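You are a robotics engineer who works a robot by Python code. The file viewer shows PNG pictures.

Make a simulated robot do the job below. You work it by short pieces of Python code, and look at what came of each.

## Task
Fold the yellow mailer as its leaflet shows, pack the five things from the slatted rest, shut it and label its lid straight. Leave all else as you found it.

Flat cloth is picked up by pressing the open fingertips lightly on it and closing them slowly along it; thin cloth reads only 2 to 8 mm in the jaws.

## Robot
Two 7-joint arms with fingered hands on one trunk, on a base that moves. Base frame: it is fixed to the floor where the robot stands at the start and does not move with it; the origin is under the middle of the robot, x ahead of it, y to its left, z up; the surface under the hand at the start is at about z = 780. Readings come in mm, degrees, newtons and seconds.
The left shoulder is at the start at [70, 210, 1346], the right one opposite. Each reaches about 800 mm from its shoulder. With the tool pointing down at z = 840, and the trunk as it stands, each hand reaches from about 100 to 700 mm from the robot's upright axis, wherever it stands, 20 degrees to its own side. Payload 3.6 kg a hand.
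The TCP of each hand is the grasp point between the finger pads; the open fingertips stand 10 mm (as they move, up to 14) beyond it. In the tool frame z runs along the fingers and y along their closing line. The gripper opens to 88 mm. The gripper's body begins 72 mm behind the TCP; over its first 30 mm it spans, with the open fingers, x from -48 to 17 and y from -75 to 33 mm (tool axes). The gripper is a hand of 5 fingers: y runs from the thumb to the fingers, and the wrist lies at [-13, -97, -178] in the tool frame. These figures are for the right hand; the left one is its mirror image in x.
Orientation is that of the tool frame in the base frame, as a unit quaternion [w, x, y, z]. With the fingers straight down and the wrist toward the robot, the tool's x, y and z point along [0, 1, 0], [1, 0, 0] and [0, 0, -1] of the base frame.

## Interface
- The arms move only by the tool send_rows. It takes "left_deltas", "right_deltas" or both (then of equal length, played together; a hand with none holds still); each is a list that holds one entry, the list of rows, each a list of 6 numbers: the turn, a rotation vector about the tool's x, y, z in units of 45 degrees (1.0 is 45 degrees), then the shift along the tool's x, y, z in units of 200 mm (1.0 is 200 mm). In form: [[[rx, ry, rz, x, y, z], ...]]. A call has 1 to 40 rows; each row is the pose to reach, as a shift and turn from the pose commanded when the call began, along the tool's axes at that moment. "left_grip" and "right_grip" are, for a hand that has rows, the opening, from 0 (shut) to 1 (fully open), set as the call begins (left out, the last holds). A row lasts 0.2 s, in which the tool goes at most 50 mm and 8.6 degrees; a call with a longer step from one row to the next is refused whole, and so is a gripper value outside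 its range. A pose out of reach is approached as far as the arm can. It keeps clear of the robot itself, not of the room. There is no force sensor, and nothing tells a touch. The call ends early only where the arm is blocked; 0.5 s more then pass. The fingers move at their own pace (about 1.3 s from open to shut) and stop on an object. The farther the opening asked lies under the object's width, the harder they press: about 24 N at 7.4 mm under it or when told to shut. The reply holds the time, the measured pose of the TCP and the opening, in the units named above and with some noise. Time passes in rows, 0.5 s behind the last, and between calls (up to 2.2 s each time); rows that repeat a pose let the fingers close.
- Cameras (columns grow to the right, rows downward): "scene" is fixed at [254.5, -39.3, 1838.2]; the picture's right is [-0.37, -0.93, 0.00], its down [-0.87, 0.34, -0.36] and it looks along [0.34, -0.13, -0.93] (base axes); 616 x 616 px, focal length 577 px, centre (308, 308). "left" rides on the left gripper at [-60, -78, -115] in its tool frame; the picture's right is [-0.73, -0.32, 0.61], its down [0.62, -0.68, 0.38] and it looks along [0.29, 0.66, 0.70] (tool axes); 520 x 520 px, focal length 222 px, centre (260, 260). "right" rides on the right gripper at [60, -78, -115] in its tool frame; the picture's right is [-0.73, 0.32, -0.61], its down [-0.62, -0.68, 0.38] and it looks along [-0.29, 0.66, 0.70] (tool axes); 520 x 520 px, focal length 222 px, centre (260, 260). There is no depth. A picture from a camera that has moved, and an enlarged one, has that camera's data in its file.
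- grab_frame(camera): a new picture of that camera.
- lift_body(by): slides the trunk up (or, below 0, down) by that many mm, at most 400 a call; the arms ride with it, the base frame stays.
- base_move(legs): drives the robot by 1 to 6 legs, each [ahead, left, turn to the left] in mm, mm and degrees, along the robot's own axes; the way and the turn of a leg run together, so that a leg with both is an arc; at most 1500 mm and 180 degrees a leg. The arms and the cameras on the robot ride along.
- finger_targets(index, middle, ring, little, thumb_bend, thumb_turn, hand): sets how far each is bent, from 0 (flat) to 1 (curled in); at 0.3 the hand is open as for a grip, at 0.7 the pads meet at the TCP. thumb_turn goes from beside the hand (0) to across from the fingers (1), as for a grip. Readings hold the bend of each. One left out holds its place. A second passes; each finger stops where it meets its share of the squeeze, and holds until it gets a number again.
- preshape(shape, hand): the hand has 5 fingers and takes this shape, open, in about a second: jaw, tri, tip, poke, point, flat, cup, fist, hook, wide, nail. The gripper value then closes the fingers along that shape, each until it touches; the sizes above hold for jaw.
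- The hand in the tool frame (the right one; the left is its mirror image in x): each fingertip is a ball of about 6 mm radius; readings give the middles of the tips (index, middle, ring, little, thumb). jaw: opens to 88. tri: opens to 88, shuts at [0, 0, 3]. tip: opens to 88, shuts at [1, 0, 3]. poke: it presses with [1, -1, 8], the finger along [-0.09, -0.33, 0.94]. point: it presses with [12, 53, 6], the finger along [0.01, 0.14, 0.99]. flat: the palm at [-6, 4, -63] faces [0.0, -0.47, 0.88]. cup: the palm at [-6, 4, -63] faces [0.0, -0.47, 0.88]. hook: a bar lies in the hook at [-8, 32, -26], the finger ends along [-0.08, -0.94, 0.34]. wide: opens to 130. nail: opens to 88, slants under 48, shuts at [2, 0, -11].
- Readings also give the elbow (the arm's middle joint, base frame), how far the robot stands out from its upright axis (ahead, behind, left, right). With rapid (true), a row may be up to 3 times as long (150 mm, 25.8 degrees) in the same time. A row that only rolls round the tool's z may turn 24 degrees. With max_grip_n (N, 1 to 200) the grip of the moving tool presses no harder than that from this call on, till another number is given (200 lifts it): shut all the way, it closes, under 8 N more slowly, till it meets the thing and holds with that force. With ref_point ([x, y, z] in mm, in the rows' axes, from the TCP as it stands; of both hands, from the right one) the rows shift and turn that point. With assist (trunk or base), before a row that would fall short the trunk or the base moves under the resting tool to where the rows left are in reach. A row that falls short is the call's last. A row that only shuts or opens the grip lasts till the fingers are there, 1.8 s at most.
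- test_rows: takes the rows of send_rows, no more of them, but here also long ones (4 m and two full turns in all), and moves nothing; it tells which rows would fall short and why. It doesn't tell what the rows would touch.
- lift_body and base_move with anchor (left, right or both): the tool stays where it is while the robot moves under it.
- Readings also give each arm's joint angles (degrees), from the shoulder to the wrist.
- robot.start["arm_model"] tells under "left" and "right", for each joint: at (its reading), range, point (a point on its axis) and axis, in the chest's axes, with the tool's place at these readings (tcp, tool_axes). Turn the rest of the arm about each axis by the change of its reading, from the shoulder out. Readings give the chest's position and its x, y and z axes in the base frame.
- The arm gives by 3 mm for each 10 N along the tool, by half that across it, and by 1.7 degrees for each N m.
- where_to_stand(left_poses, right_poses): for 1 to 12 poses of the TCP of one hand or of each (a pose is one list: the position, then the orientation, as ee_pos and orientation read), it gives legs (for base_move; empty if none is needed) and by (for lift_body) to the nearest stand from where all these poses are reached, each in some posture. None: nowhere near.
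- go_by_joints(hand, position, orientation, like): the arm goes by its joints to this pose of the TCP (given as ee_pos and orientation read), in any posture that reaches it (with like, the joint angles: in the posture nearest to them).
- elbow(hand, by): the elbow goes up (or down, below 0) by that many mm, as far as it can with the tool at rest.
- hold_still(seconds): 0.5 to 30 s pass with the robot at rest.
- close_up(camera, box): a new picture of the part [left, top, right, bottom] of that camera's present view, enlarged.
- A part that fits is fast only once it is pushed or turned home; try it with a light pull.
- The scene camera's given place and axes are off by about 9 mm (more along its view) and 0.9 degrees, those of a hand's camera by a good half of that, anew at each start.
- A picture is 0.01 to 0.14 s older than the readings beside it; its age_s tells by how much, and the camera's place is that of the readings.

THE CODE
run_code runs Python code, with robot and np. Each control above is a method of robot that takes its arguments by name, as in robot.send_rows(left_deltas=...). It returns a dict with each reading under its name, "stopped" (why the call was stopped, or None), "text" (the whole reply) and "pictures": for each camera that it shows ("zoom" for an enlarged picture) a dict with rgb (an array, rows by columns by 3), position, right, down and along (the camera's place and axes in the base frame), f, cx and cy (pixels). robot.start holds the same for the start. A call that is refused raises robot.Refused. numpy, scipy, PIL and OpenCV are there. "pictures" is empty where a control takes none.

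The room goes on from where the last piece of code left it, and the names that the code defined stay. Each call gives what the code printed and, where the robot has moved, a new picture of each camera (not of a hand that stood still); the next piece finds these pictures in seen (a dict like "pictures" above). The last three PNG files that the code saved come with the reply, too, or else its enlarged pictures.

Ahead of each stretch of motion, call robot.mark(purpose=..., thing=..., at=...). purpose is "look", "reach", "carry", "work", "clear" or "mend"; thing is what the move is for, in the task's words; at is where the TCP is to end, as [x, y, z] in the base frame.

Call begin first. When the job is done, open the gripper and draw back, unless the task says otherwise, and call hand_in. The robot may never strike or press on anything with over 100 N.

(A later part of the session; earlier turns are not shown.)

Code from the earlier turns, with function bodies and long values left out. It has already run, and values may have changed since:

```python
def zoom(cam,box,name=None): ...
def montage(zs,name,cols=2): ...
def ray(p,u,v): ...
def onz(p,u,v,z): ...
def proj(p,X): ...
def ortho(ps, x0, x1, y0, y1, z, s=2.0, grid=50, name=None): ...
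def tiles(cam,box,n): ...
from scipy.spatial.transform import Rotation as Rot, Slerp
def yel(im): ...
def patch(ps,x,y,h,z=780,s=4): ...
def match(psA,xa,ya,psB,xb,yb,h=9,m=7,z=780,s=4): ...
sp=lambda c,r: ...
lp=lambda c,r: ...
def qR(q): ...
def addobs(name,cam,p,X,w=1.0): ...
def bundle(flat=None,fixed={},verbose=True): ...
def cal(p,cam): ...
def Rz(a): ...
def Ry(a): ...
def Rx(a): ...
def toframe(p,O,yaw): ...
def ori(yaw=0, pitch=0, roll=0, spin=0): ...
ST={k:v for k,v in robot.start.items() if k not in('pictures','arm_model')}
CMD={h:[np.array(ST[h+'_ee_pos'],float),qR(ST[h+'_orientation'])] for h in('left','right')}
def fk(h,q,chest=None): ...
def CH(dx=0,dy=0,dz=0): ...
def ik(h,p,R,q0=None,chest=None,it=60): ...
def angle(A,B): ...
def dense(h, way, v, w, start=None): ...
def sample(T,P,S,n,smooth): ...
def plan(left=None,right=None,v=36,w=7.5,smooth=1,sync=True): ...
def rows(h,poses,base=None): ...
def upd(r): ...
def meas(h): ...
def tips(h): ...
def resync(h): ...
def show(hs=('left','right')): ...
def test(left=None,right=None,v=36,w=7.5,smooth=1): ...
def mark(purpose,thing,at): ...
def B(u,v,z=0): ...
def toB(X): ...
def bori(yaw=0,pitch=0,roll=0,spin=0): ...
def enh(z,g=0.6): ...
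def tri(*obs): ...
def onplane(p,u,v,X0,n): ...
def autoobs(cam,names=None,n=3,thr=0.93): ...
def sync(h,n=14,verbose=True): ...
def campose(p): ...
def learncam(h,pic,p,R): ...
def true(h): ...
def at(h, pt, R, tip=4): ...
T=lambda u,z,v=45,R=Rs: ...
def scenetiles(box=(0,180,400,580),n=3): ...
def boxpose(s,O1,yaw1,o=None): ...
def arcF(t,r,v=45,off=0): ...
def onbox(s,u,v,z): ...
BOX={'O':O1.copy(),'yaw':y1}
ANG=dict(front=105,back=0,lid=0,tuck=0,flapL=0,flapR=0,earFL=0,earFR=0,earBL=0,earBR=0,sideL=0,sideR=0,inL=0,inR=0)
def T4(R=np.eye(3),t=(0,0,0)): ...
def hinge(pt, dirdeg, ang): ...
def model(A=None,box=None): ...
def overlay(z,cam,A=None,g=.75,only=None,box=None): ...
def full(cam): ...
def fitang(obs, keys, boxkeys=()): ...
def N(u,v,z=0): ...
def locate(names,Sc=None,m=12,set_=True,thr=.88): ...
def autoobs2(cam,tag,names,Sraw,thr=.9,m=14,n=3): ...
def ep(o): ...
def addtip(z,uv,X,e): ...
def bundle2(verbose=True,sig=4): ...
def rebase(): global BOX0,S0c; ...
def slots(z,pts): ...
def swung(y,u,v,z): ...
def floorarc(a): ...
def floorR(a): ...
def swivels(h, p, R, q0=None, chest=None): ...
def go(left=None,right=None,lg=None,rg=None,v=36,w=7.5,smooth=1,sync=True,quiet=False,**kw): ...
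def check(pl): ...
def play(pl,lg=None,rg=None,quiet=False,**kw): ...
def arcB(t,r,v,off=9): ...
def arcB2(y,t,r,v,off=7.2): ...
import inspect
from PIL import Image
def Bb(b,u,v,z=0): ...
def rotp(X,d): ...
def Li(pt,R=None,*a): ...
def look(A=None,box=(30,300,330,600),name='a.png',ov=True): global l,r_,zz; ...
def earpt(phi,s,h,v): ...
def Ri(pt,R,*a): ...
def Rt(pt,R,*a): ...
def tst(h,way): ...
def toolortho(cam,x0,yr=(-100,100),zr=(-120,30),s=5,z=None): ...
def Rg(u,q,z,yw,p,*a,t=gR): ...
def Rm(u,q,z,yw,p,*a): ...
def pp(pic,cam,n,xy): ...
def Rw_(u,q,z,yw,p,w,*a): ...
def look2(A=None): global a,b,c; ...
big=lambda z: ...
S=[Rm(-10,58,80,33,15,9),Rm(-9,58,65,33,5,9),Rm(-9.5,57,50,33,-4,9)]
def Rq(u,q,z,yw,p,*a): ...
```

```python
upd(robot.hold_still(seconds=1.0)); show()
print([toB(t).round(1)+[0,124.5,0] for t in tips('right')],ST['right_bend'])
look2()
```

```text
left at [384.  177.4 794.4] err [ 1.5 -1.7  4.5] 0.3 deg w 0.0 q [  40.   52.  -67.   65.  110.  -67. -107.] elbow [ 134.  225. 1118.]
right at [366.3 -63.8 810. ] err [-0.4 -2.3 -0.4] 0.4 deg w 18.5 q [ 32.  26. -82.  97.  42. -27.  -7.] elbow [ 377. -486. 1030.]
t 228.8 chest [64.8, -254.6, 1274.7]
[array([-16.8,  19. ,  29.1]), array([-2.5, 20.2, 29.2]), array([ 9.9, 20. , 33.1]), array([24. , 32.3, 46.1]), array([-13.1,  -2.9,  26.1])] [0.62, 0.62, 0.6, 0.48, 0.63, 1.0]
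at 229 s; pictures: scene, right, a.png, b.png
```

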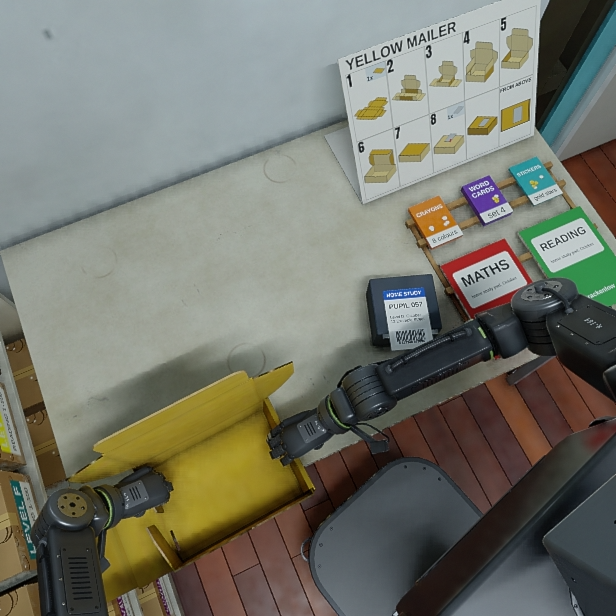

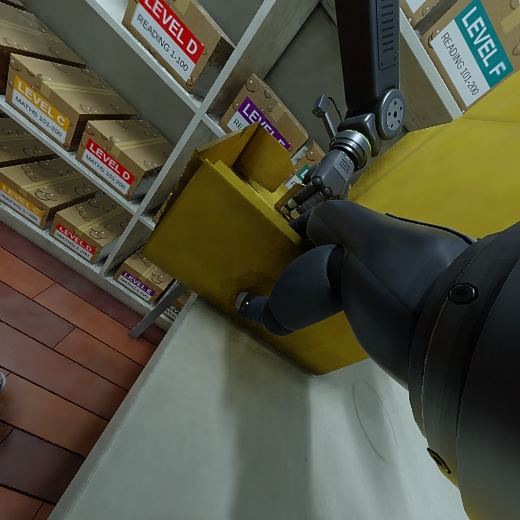

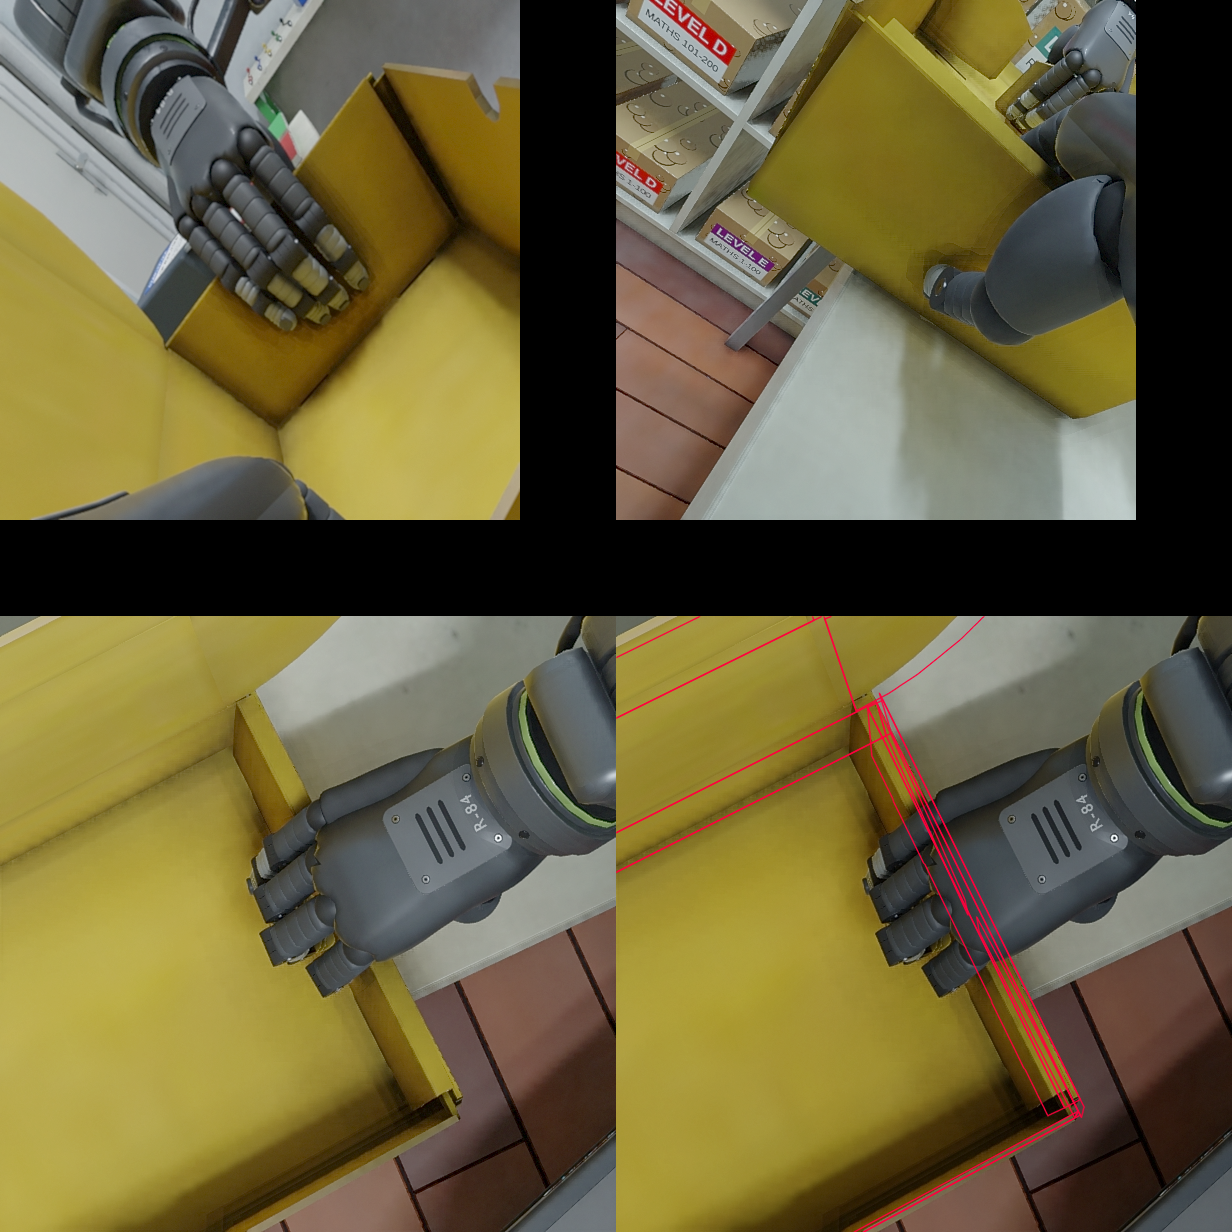

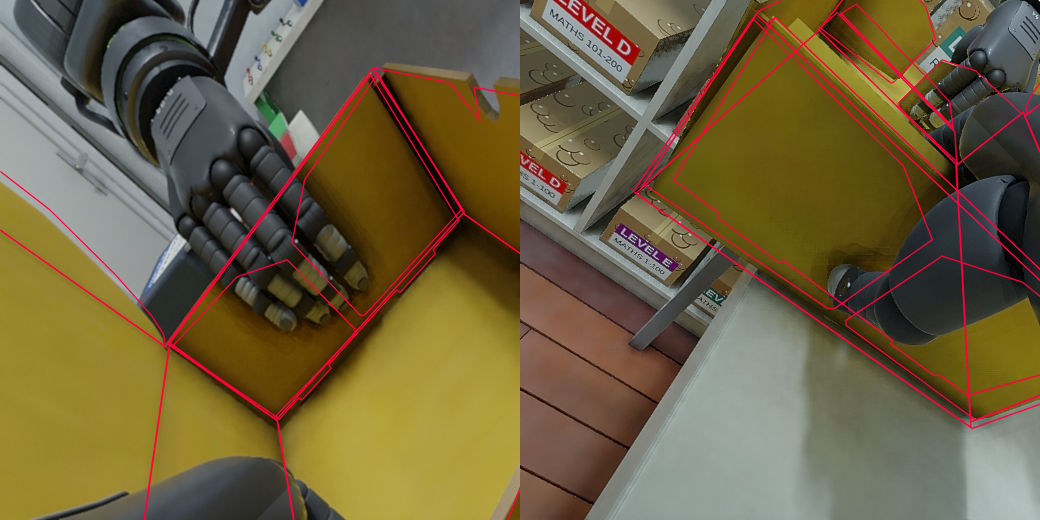

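```python
d1=zoom('left',(170,140,250,220)); d2=zoom('left',(220,80,300,160)); d3=zoom('scene',(255,390,300,435)); d4=zoom('scene',(285,470,330,515)); d5=zoom('right',(130,230,260,360)); d6=zoom('left',(200,10,270,80))
big=lambda z,g=.5:np.array(Image.fromarray(enh(z,g)).resize((616,616),Image.LANCZOS))
montage([big(d1),big(d2),big(d3),big(d4)],'a.png'); montage([big(d5),big(d6)],'b.png')
```

```text
at 229 s; pictures: a.png, b.png
```

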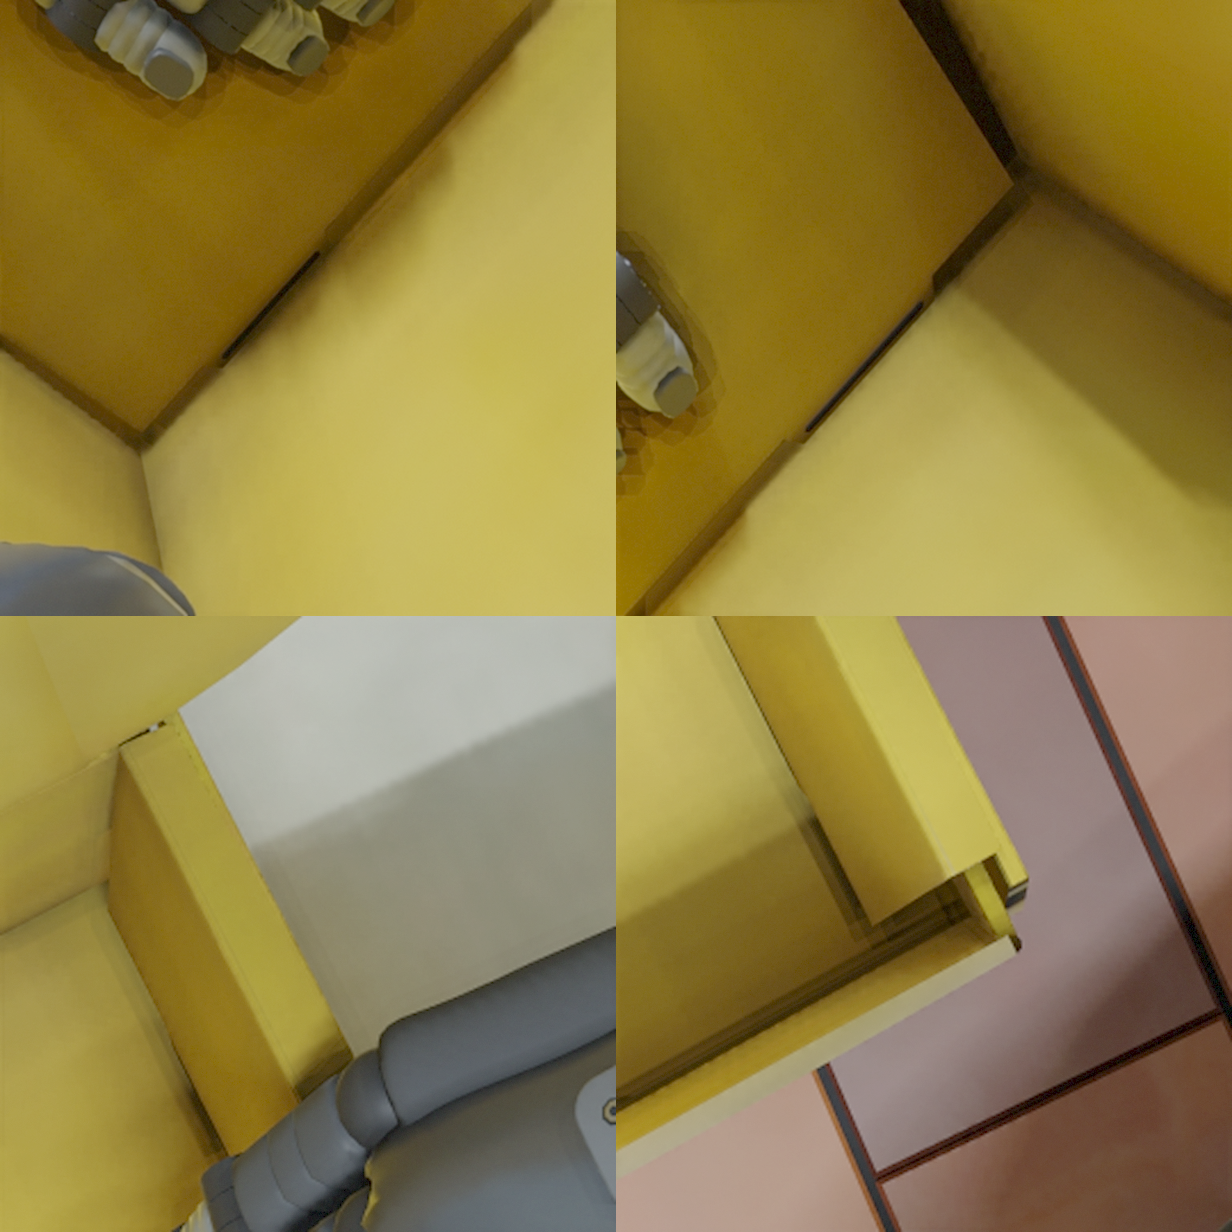

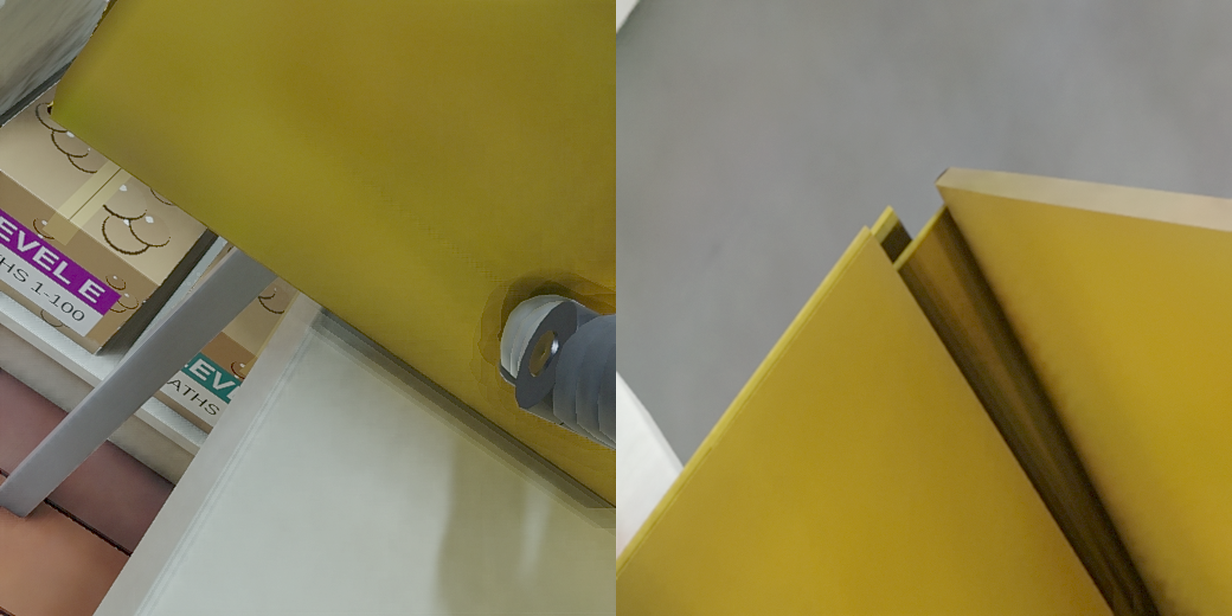

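```python
def sp(z,u,v,h): return toB(onz(cal(z,'scene'),u,v,782.4+h))
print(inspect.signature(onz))
for nm,z_,px,h in [('front bottom',d4,(256,306),2.5),('front top in',d4,(329,262),77),('front top out',d4,(410,266),76),('back bottom',d3,(106,290),2.5),('back top in',d3,(120,131),77),('back top out',d3,(182,97),76),('front wall corner',d4,(398,330),75)]:
    print(nm,sp(z_,*px,h).round(1)+[0,124.5,0])
Sc=locate(['slotLf1','slotLf0','inLb','slitLf','slitLf2','slitLb2','slitLb'],m=10,set_=False,thr=.8) if 0 else None
d7=zoom('scene',(40,490,200,616)); montage([overlay(d7,'scene')],'a.png',1)
```

```text
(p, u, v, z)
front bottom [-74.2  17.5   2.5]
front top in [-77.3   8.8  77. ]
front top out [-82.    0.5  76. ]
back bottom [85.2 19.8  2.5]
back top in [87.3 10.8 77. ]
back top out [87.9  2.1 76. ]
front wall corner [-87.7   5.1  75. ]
at 229 s; pictures: a.png
```

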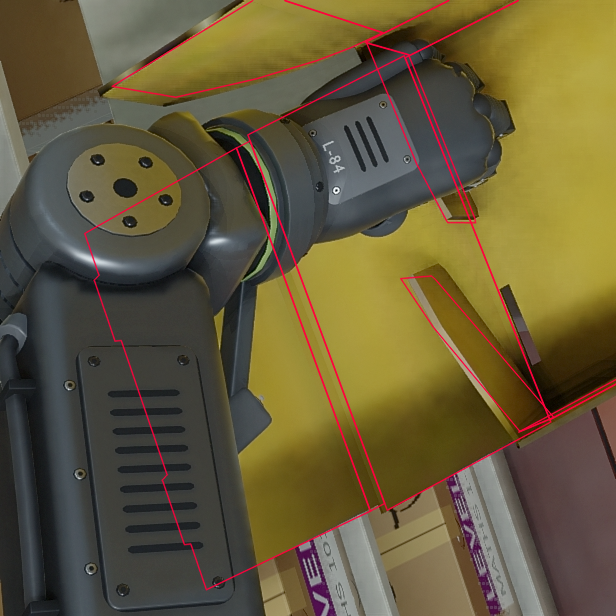

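```python
th=np.array(ST['right_fingertips'][4]); P0_,R0c=CMD['right']; piv_=P0_+R0c@th
R2=bori(90,23)
mark('work','yellow mailer: right inner wall',P0_)
go(right=[(piv_-R2@th+[0,0,1],R2)],w=2)
print([toB(t).round(1)+[0,124.5,0] for t in tips('right')],ST['right_bend'])
def tabs():
    global d1,d2,d3,d4
    d1=zoom('left',(170,140,250,220)); d2=zoom('left',(220,80,300,160)); d3=zoom('scene',(255,390,300,435)); d4=zoom('scene',(285,470,330,515))
    montage([big(d1),big(d2),big(d3),big(d4)],'a.png')
tabs()
```

```text
right at [367.2 -62.1 810.1] err [ 0.5 -0.4 -2.1] 1.6 deg w 17.5 q [ 33.  27. -85.  96.  46. -17. -11.] elbow [ 383. -493. 1034.]
t 230.7 chest [65.3, -254.5, 1274.4]
[array([-15.2,  17.9,  30.6]), array([-1.4, 19.6, 31.8]), array([12.4, 19.2, 33.1]), array([25.8, 27.6, 47.3]), array([-11.5,  -3.3,  23.7])] [0.64, 0.63, 0.62, 0.52, 0.65, 1.0]
at 231 s; pictures: scene, right, a.png
```

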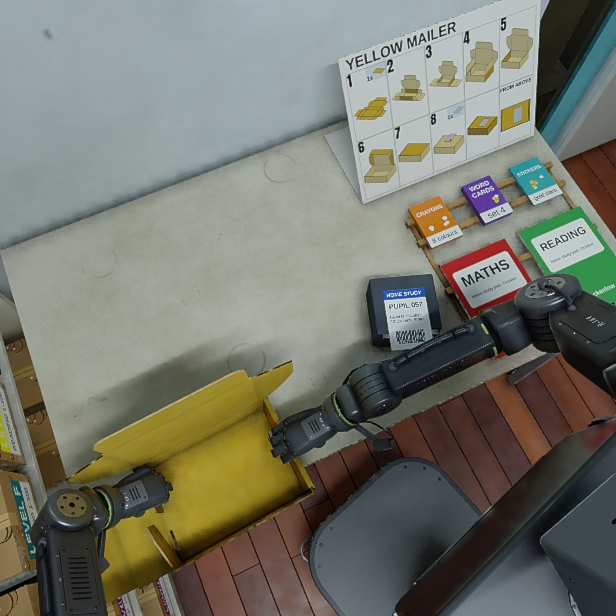

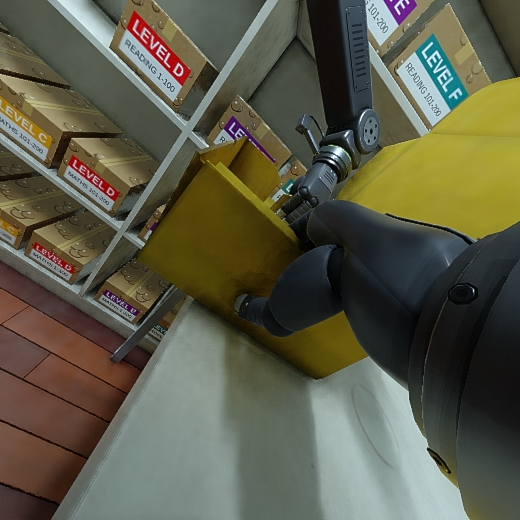

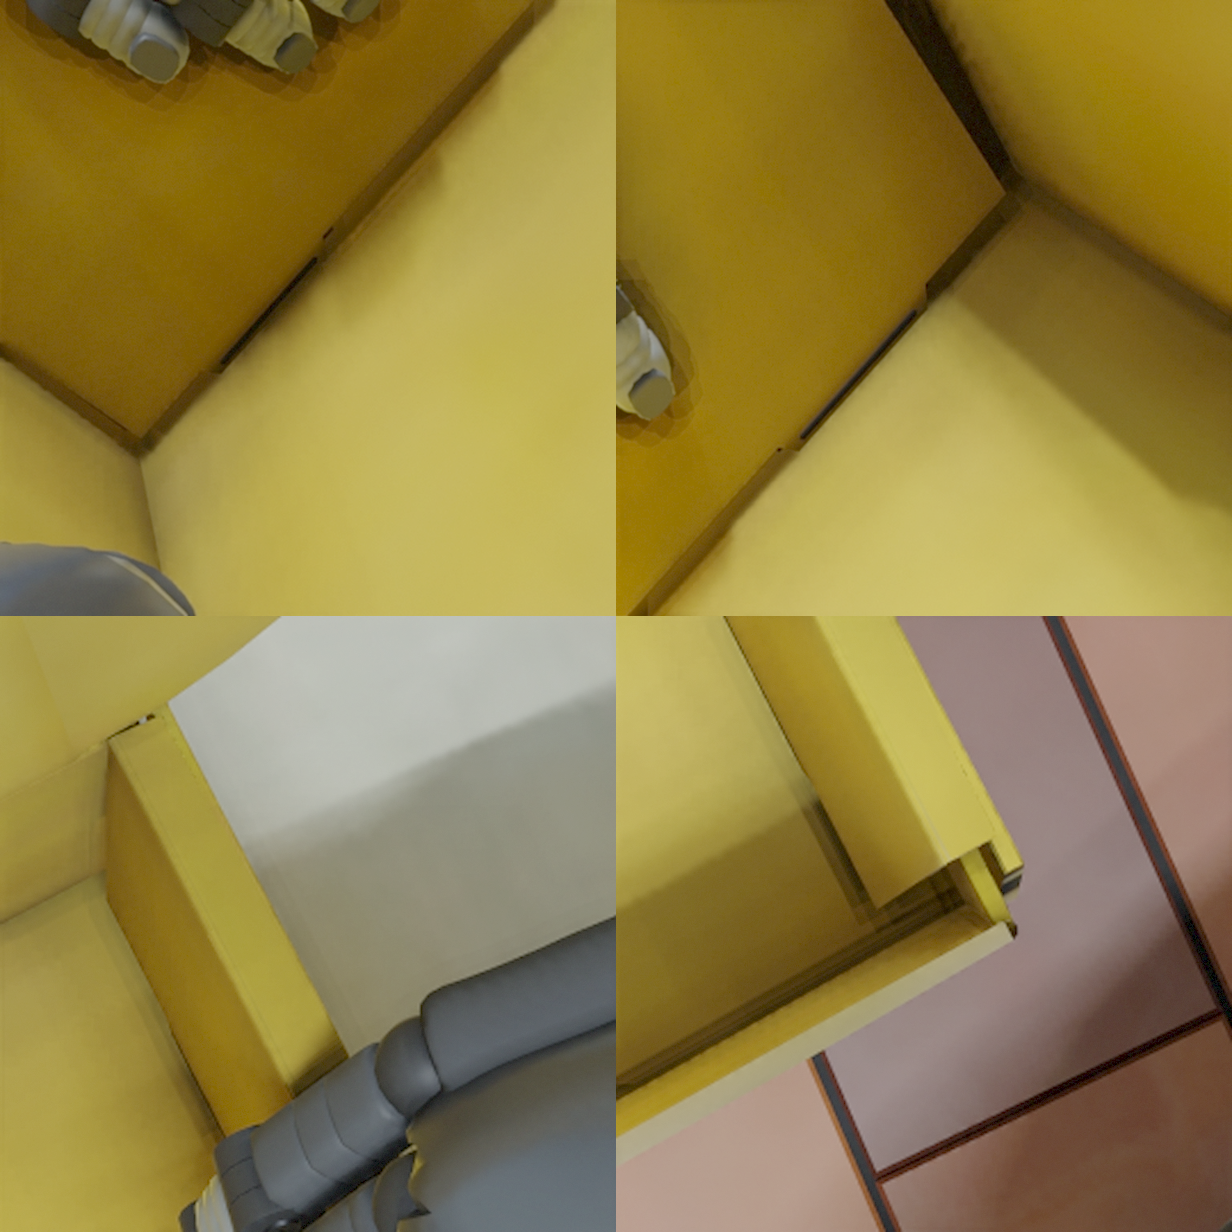

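```python
print(np.degrees(Rot.from_matrix(CMD['right'][1].T@meas('right')[1]).as_rotvec()))
go(right=[Rq(-10,9.5,19,90,4,8)],rg=24/88,w=6)
print([toB(t).round(1)+[0,124.5,0] for t in tips('right')],ST['right_bend'])
p_=Rq(-10,9,19,90,4); p2=Rq(-10,9,20,90,9)
play({'right':[p_]*4+plan(right=[p2],w=1.3)['right']+[p2]*2},rg=0.0)
print([toB(t).round(1)+[0,124.5,0] for t in tips('right')],ST['right_bend'])
tabs()
```

```text
[ 1.6 -0.2 -0.1]
right at [368.5 -55.7 802.5] err [1.1 2.2 1.1] 0.1 deg w 24.7 q [ 35.  20. -82.  95.  40. -42.  -3.] elbow [ 387. -450. 1033.]
t 232.3 chest [65.0, -254.3, 1274.5]
[array([-13.9,  28.8,  18.2]), array([ 1.7, 30.8, 18.8]), array([14.4, 28.8, 21.1]), array([26.8, 29. , 31.2]), array([-9. , -2.5, 17.2])] [0.6, 0.57, 0.6, 0.6, 0.6, 1.0]
right at [368.2 -58.2 801.1] err [ 0.8  0.2 -1.3] 1.0 deg w 11.0 q [ 34.  22. -82.  95.  41. -36.  -5.] elbow [ 384. -464. 1033.]
t 234.9 chest [65.1, -254.0, 1274.4]
[array([-12.3,  18.7,  17.9]), array([-0.6, 19.4, 18.5]), array([13.3, 19.7, 21.8]), array([27. , 20.8, 31.1]), array([-9.2,  3.6, 17.3])] [0.69, 0.68, 0.67, 0.66, 0.66, 1.0]
at 235 s; pictures: scene, right, a.png
```

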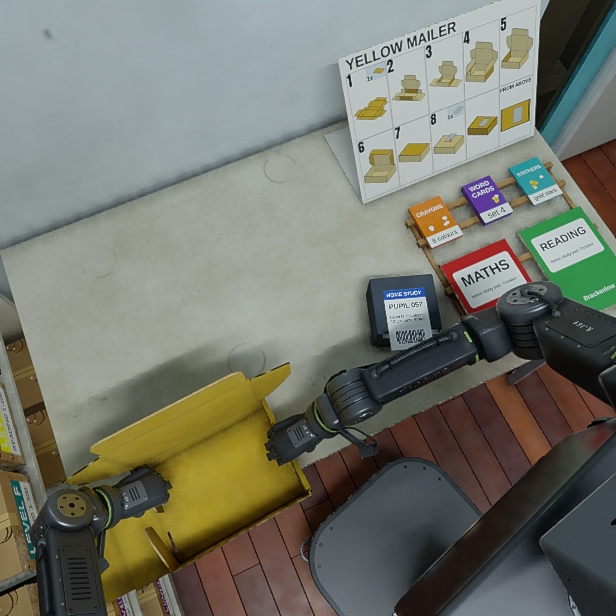

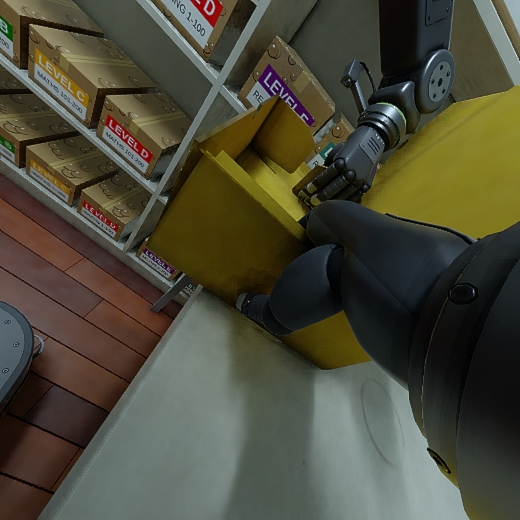

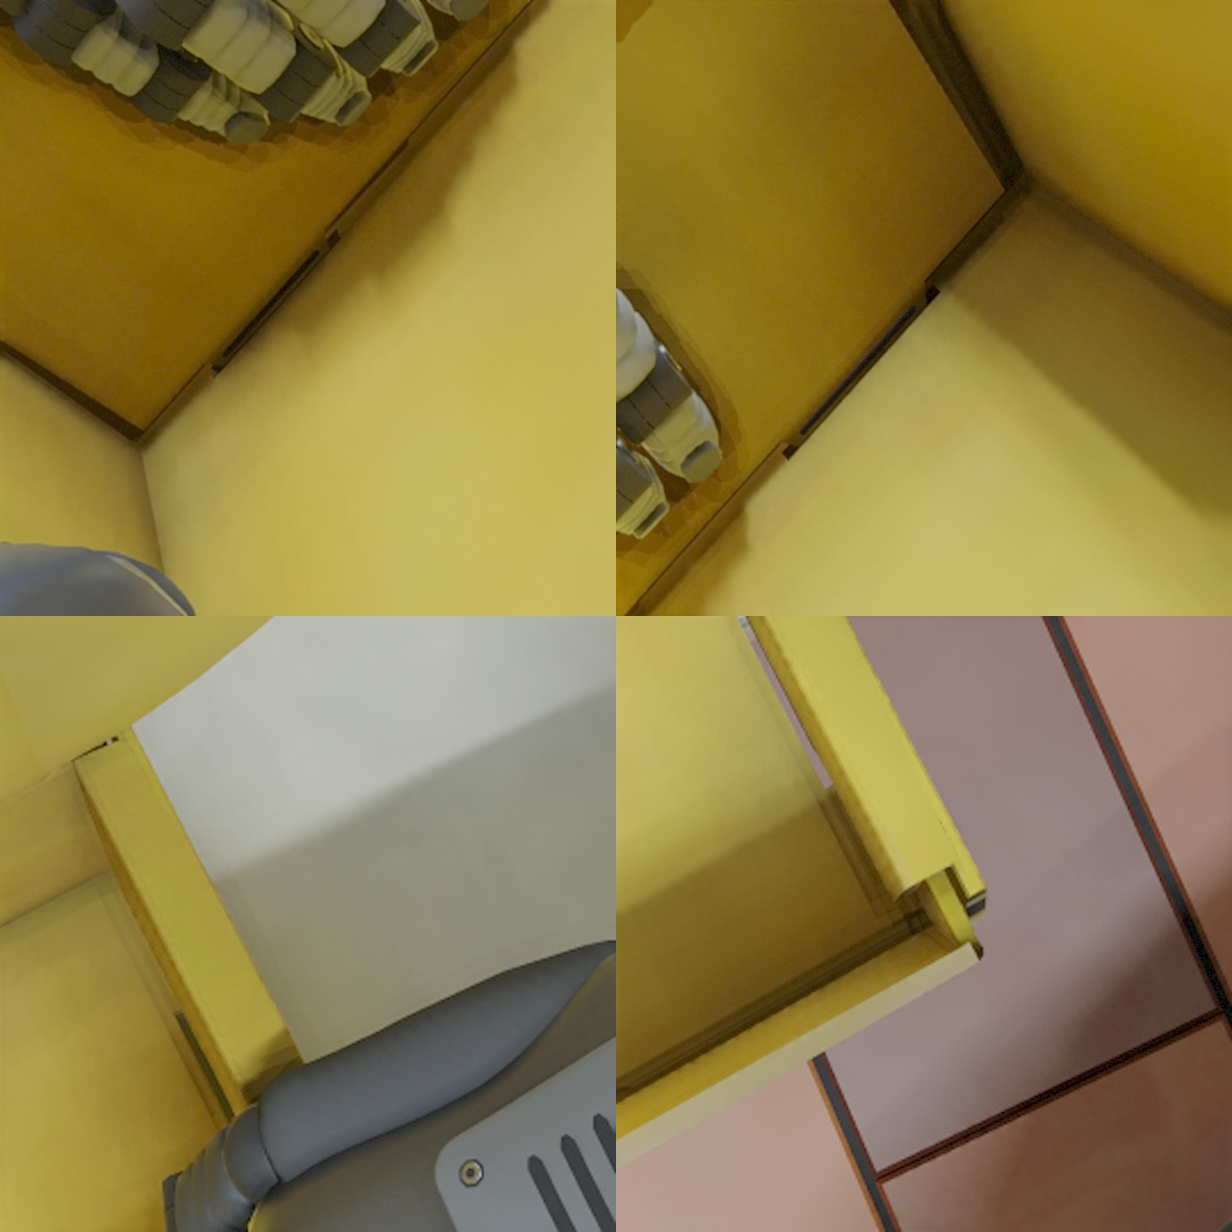

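```python
go(right=[Rq(-10,10,7,90,9,5)])
print([toB(t).round(1)+[0,124.5,0] for t in tips('right')],ST['right_bend'])
tabs()
```

```text
right at [368.2 -57.6 798.7] err [ 0.9 -0.2  9.3] 0.7 deg w 11.1 q [ 34.  21. -82.  94.  41. -35.  -6.] elbow [ 385. -461. 1029.]
t 236.1 chest [63.5, -255.2, 1274.0]
[array([-14.3,  17.9,  14.9]), array([ 0.4, 19.1, 16.9]), array([13.6, 20.1, 18.1]), array([26.6, 20.3, 28.4]), array([-9.1,  4.2, 14.8])] [0.7, 0.69, 0.67, 0.66, 0.66, 1.0]
at 236 s; pictures: scene, a.png
```

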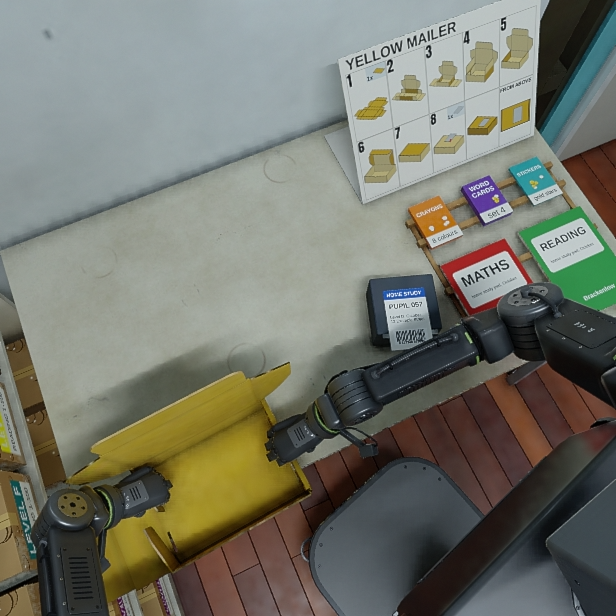

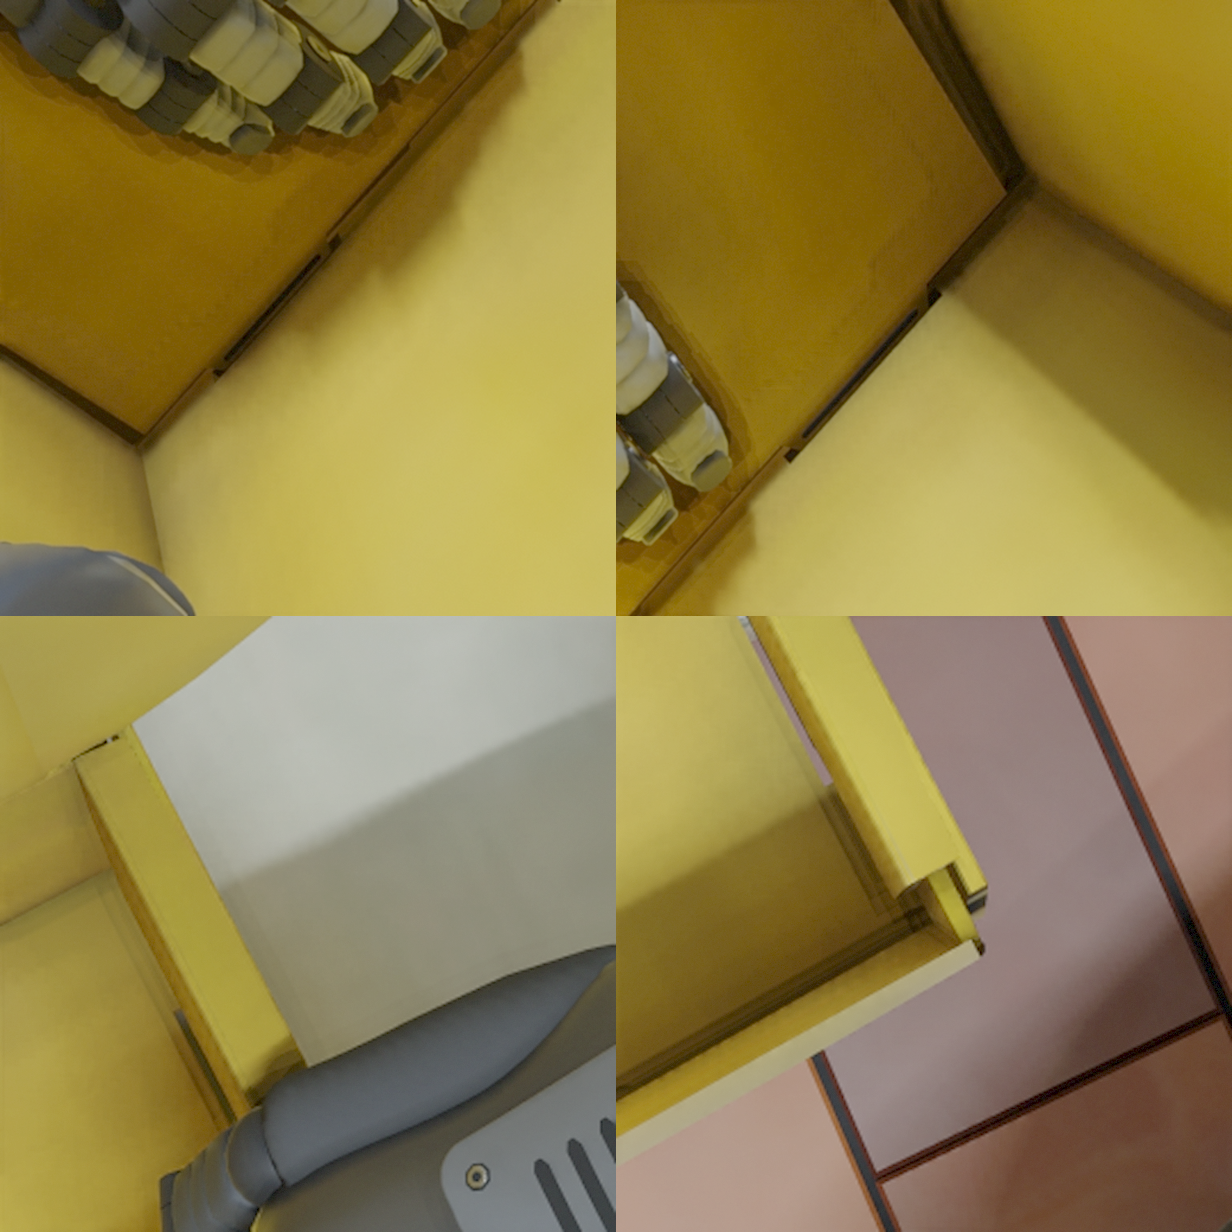

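```python
ANG.update(sideR=90,inR=180,topR=90,earFR=90,earBR=90,front=86,back=90,lid=0)
d7=zoom('scene',(140,510,200,580)); Image.fromarray(overlay(d7,'scene')).save('a.png')
fitang([(d3,'scene',(131,113),'sideR',(75.5,86,-1.3)),(d4,'scene',(370,272),'sideR',(75.5,-86,-1.3))],[],['x','y','yaw'])
def Bx(b,u,v,z=0): return b['O']+Rz(b['yaw'])@np.array([u,v,z],float)
mL=np.array([9.3,49.5,2.5])
def Lm(u,q,z,yw,p,*a,t=mL):
    R=bori(-yw,p); return (B(u,124.5-q,z)-R@t,R,*a)
BOXnow=dict(BOX)
def edge(y): return np.interp(y,[-830,36,315],[373,341,328])
for O,yaw in (((385,-110),15),((378,-130),10),((395,-100),20)):
    BOX.update(O=np.array([*O,782.4]),yaw=yaw)
    print(O,yaw,'table edge u at left wall %.0f, at tip %.0f'%tuple(toB([edge(B(0,v)[1]),B(0,v)[1],0])[0] for v in(124,279)),'back right',B(86,-126).round())
    for y0 in (70,55):
      q=ST['left_joint angles']
      for w in [Lm(-60,-186,35,y0,40),Lm(-60,-140,-30,y0,40),Lm(-58,-131,45,86,40),Lm(-50,-110,83,90,39),Lm(0,-41,129,92,35),Lm(15,40,119,90,30),(B(10,121,18),bori(-90,5))]:
        q,e1,e2,pts=ik('left',w[0],w[1],q); print('   ',w[0].round(),q.round(),'%.0f %.0f'%(e1,e2),pts[3].round(),pts[5].round())
BOX.update(BOXnow)
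```

```text
{} {'O': array([369. ,  65.7, 782.4]), 'yaw': np.float64(5.902341759329422), 'tilt': 0, 'roll': 0} res [1.2 1.2]
(385, -110) 15 table edge u at left wall -11, at tip 22 back right [ 501. -209.  782.]
    [216. 201. 787.] [  -1.   53.  -32.   44.  152.  -80. -139.] 35 10 [  11.  197. 1078.] [116. 365. 863.]
    [228. 157. 722.] [   9.   40.  -37.   23.  146.  -80. -147.] 49 14 [  66.  158. 1034.] [127. 322. 799.]
    [241. 156. 797.] [  12.   56.  -52.   51.  152.  -80. -139.] 33 9 [  44.  212. 1091.] [190. 341. 873.]
    [257. 140. 836.] [  11.   61.  -48.   66.  149.  -80. -132.] 15 4 [  30.  227. 1114.] [220. 324. 914.]
    [324.  89. 885.] [  15.   61.  -44.   83.  140.  -73. -113.] 0 0 [  43.  230. 1118.] [295. 268. 975.]
    [357.  16. 879.] [  18.   57.  -49.   94.  129.  -58. -100.] 0 0 [  59.  221. 1103.] [325. 186. 984.]
    [363.   9. 800.] [ 29.  52. -66.  95.  95. -47. -75.] 0 0 [  99.  214. 1096.] [346. 121. 969.]
    [210. 193. 787.] [ -22.   44.    1.   60.  141.  -79. -129.] 0 0 [ -56.  152. 1060.] [ 74. 323. 862.]
    [222. 148. 722.] [ -12.   37.   -8.   47.  139.  -79. -138.] 0 0 [ -17.  129. 1026.] [ 86. 279. 797.]
    [241. 156. 797.] [  12.   56.  -52.   51.  152.  -80. -139.] 33 9 [  44.  212. 1091.] [190. 341. 873.]
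    [257. 140. 836.] [  11.   61.  -48.   66.  149.  -80. -132.] 15 4 [  30.  227. 1114.] [220. 324. 914.]
    [324.  89. 885.] [  15.   61.  -44.   83.  140.  -73. -113.] 0 0 [  43.  230. 1118.] [295. 268. 975.]
    [357.  16. 879.] [  18.   57.  -49.   94.  129.  -58. -100.] 0 0 [  59.  221. 1103.] [325. 186. 984.]
    [363.   9. 800.] [ 29.  52. -66.  95.  95. -47. -75.] 0 0 [  99.  214. 1096.] [346. 121. 969.]
(378, -130) 10 table edge u at left wall -14, at tip 6 back right [ 485. -239.  782.]
    [237. 195. 787.] [   9.   52.  -42.   40.  152.  -80. -139.] 44 13 [  40.  201. 1077.] [151. 368. 864.]
    [245. 150. 722.] [  16.   36.  -42.   15.  143.  -80. -149.] 63 19 [ 100.  153. 1033.] [156. 325. 803.]
    [258. 148. 797.] [  21.   54.  -63.   48.  153.  -80. -140.] 40 11 [  72.  213. 1091.] [223. 337. 873.]
    [272. 130. 836.] [  21.   60.  -60.   64.  150.  -80. -133.] 20 6 [  58.  229. 1115.] [252. 317. 914.]
    [334.  73. 885.] [  24.   59.  -54.   82.  140.  -74. -114.] 0 0 [  68.  232. 1120.] [321. 255. 975.]
    [361.  -2. 879.] [  26.   55.  -58.   93.  131.  -58. -102.] 0 0 [  83.  223. 1107.] [344. 170. 984.]
    [367.  -9. 800.] [ 36.  50. -75.  95.  98. -46. -76.] 0 0 [ 123.  213. 1102.] [360. 103. 969.]
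    [230. 187. 787.] [ -16.   46.   -6.   58.  141.  -80. -129.] 0 0 [ -33.  165. 1060.] [106. 329. 862.]
    [238. 141. 722.] [  -7.   38.  -15.   44.  140.  -80. -138.] 1 0 [   5.  139. 1026.] [114. 284. 797.]
    [258. 148. 797.] [  21.   54.  -63.   48.  153.  -80. -140.] 40 11 [  72.  213. 1091.] [223. 337. 873.]
    [272. 130. 836.] [  21.   60.  -60.   64.  150.  -80. -133.] 20 6 [  58.  229. 1115.] [252. 317. 914.]
    [334.  73. 885.] [  24.   59.  -54.   82.  140.  -74. -114.] 0 0 [  68.  232. 1120.] [321. 255. 975.]
    [361.  -2. 879.] [  26.   55.  -58.   93.  131.  -58. -102.] 0 0 [  83.  223. 1107.] [344. 170. 984.]
    [367.  -9. 800.] [ 36.  50. -75.  95.  98. -46. -76.] 0 0 [ 123.  213. 1102.] [360. 103. 969.]
(395, -100) 20 table edge u at left wall -10, at tip 33 back right [ 519. -189.  782.]
    [200. 196. 787.] [ -12.   52.  -18.   52.  149.  -80. -136.] 20 6 [ -25.  186. 1077.] [ 88. 349. 862.]
    [216. 152. 722.] [  -1.   41.  -27.   35.  145.  -80. -144.] 25 7 [  22.  155. 1035.] [103. 306. 797.]
    [229. 153. 797.] [   1.   56.  -39.   57.  149.  -80. -137.] 19 5 [  11.  206. 1089.] [163. 331. 872.]
    [245. 138. 836.] [  -2.   60.  -33.   71.  146.  -80. -129.] 5 1 [  -1.  217. 1109.] [193. 318. 914.]
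    [317.  93. 885.] [   4.   60.  -32.   87.  138.  -71. -111.] 0 0 [  18.  224. 1112.] [272. 269. 975.]
    [356.  23. 879.] [ 10.  56. -39.  96. 126. -56. -97.] 0 0 [  39.  214. 1094.] [309. 189. 984.]
    [363.  17. 800.] [ 22.  52. -58.  97.  91. -47. -71.] 0 0 [  81.  209. 1087.] [337. 127. 969.]
    [195. 186. 787.] [ -29.   40.    9.   65.  140.  -76. -128.] 0 0 [ -82.  131. 1058.] [ 48. 305. 862.]
    [210. 143. 722.] [ -19.   34.   -1.   52.  138.  -75. -136.] 0 0 [ -43.  111. 1024.] [ 63. 261. 797.]
    [229. 153. 797.] [   1.   56.  -39.   57.  149.  -80. -137.] 19 5 [  11.  206. 1089.] [163. 331. 872.]
    [245. 138. 836.] [  -2.   60.  -33.   71.  146.  -80. -129.] 5 1 [  -1.  217. 1109.] [193. 318. 914.]
    [317.  93. 885.] [   4.   60.  -32.   87.  138.  -71. -111.] 0 0 [  18.  224. 1112.] [272. 269. 975.]
    [356.  23. 879.] [ 10.  56. -39.  96. 126. -56. -97.] 0 0 [  39.  214. 1094.] [309. 189. 984.]
    [363.  17. 800.] [ 22.  52. -58.  97.  91. -47. -71.] 0 0 [  81.  209. 1087.] [337. 127. 969.]
at 236 s; pictures: a.png
```

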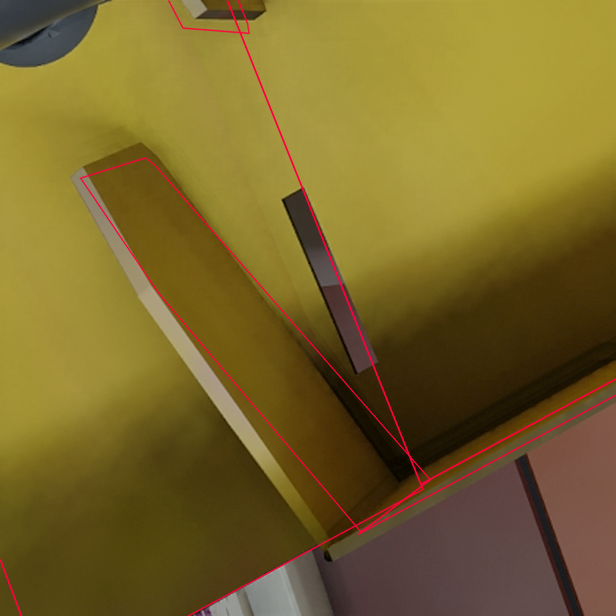

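```python
def carry(hands,O,yaw,n=8,dz=None):
    out={}
    for h in hands:
        p,R=CMD[h]; p=p+[0,0,(dz or {}).get(h,0)]; pb=toB(p); Rb=Rz(-BOX['yaw'])@R; way=[(p,R,12)]
        for t in np.linspace(0,1,n+1)[1:]:
            b={'O':BOX['O']*(1-t)+t*np.array([*O,782.4]),'yaw':BOX['yaw']*(1-t)+t*yaw}
            way.append((Bx(b,*pb),Rz(b['yaw'])@Rb))
        out[h]=way
    return out
W=carry(['left','right'],(385,-115),15,dz={'left':4,'right':9})
# same timing for both hands
n=12; pl={}
for h in W:
    P=np.array([w[0] for w in W[h]]); Sl=Slerp(np.linspace(0,1,len(P)),Rot.from_matrix([w[1] for w in W[h]]))
    s=(1-np.cos(np.pi*np.linspace(0,1,n+1)[1:]))/2
    pl[h]=[(W[h][0][0],W[h][0][1])]+[(np.array([np.interp(x,np.linspace(0,1,len(P)),P[:,k]) for k in range(3)]),Sl(x).as_matrix()) for x in s]
check(pl)
mark('carry','yellow mailer',pl['right'][-1][0])
play(pl)
BOX.update(O=np.array([385,-115,782.4]),yaw=15)
look(box=(130,290,430,590))
```

```text
left at [381.3   0.2 795.4] err [0.9 1.1 1.5] 0.1 deg w 0.0 q [ 36.  49. -75.  96.  87. -45. -63.] elbow [ 134.  213. 1102.]
right at [ 402.9 -234.8  800.4] err [0. 2. 2.] 1.0 deg w 10.8 q [ 45.  51. -96. 106.  83. -21. -48.] elbow [ 406. -594. 1119.]
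t 239.1 chest [65.1, -251.8, 1275.3]
at 239 s; pictures: scene, right, left, a.png
```

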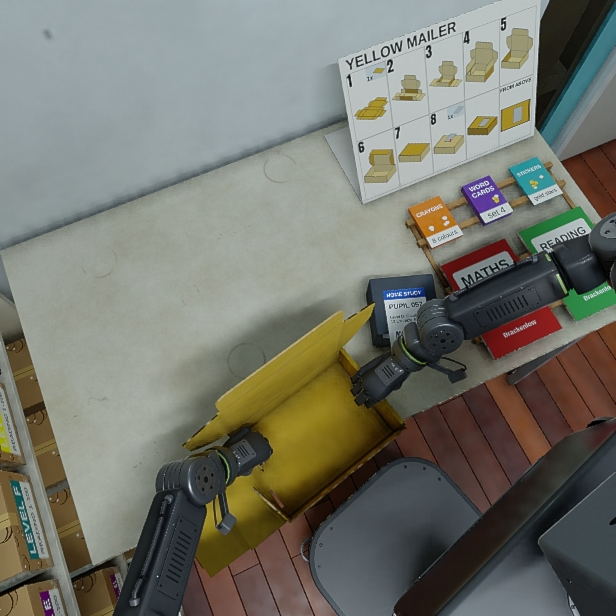

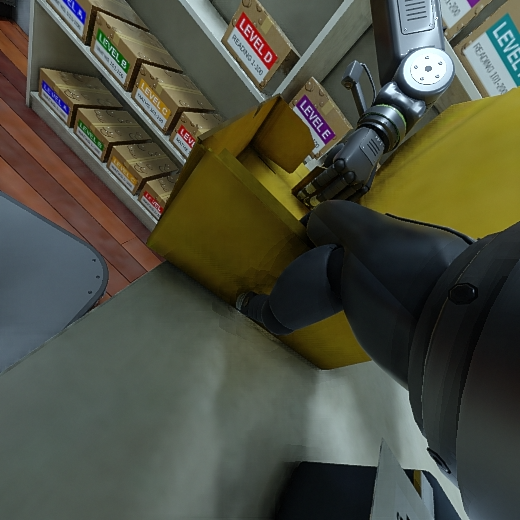

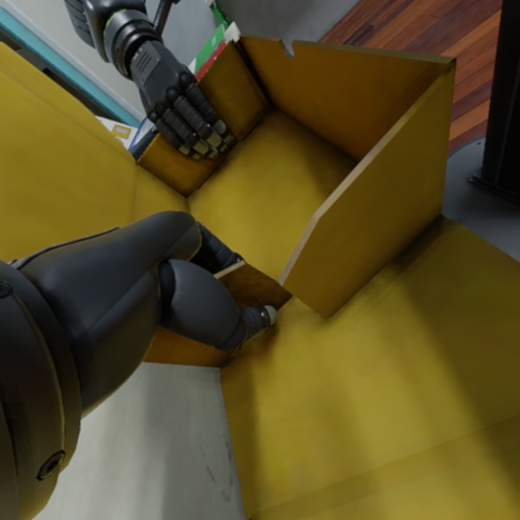

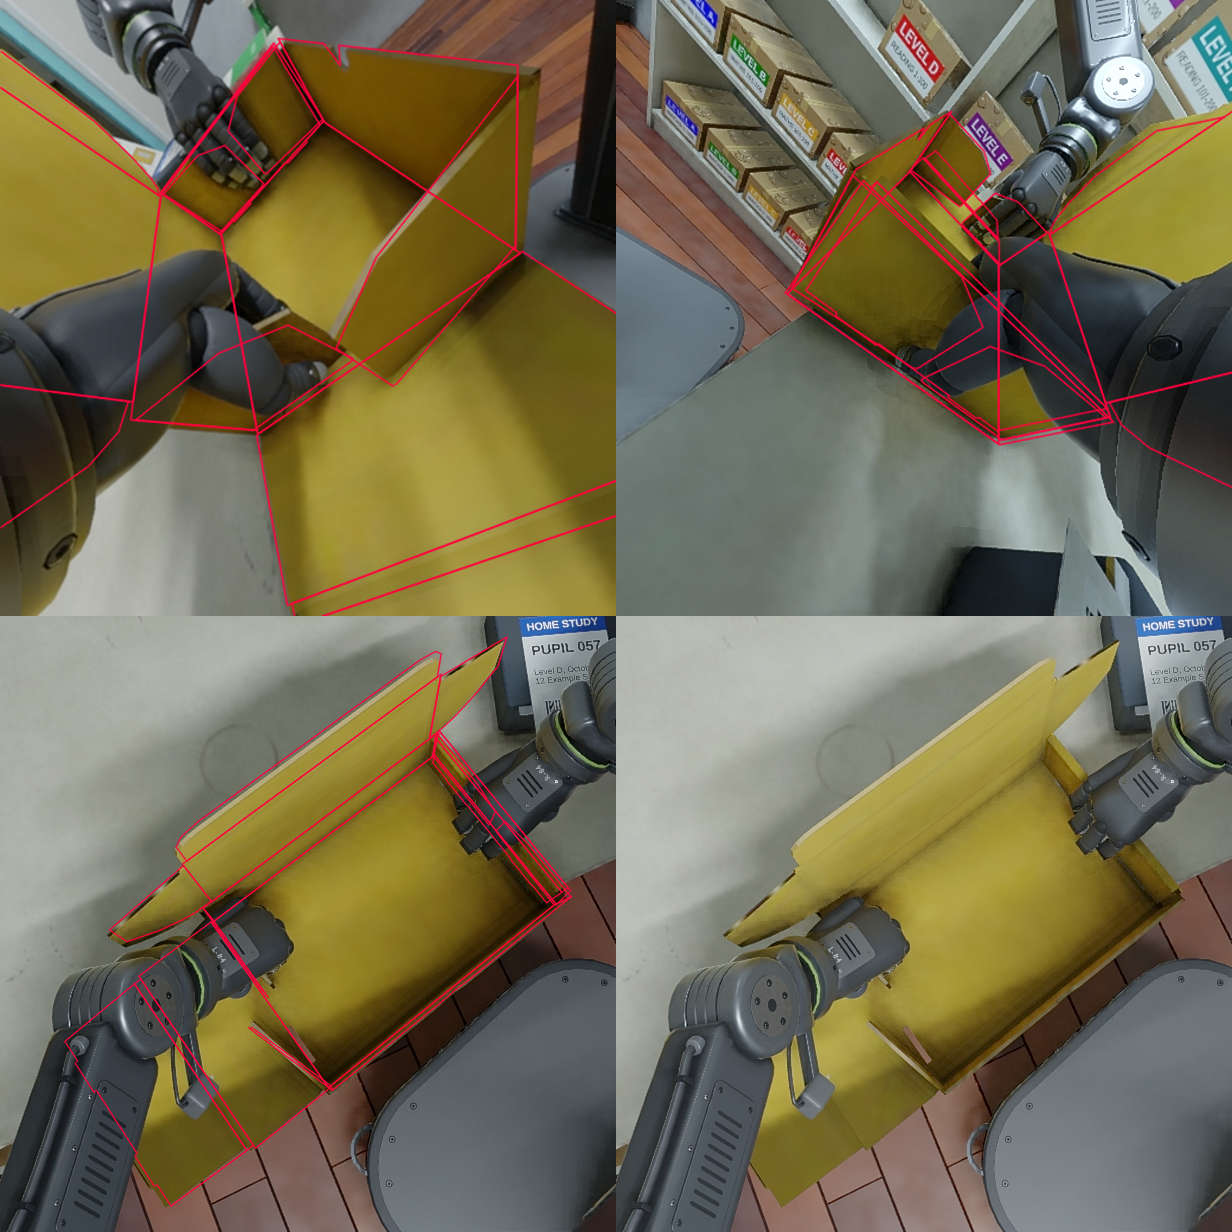

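```python
pb=toB(CMD['right'][0]); print(pb)
R0c=CMD['right'][1]; RR=bori(80)
W=[(B(*(pb+[0,0,3])),R0c,3),(B(*(pb+[0,0,45])),bori(88,4),25),(B(pb[0]+4,pb[1]+8,100),bori(86,0)),(B(10,-40,100),RR),(B(12,-25,40),RR),(B(12,-25,20),RR),(B(12,-25,0),RR,12)]
mark('reach','yellow mailer: floor',W[-1][0])
go(right=W,rg=0.68)
d1=zoom('right',(0,380,330,520)); d3=zoom('scene',(325,335,415,435)); d2=zoom('left',(130,30,290,200))
montage([big(d1),big(d2),big(d3),overlay(d3,'scene')],'a.png')
```

```text
[ -14.3 -122.3   16. ]
right at [ 401.9 -132.9  792.5] err [-1.2  3.1 10.1] 0.1 deg w 56.3 q [ 43.  31. -91.  99.  47. -36.  -3.] elbow [ 419. -502. 1071.]
t 241.9 chest [64.8, -253.2, 1274.7]
at 242 s; pictures: scene, right, a.png
```

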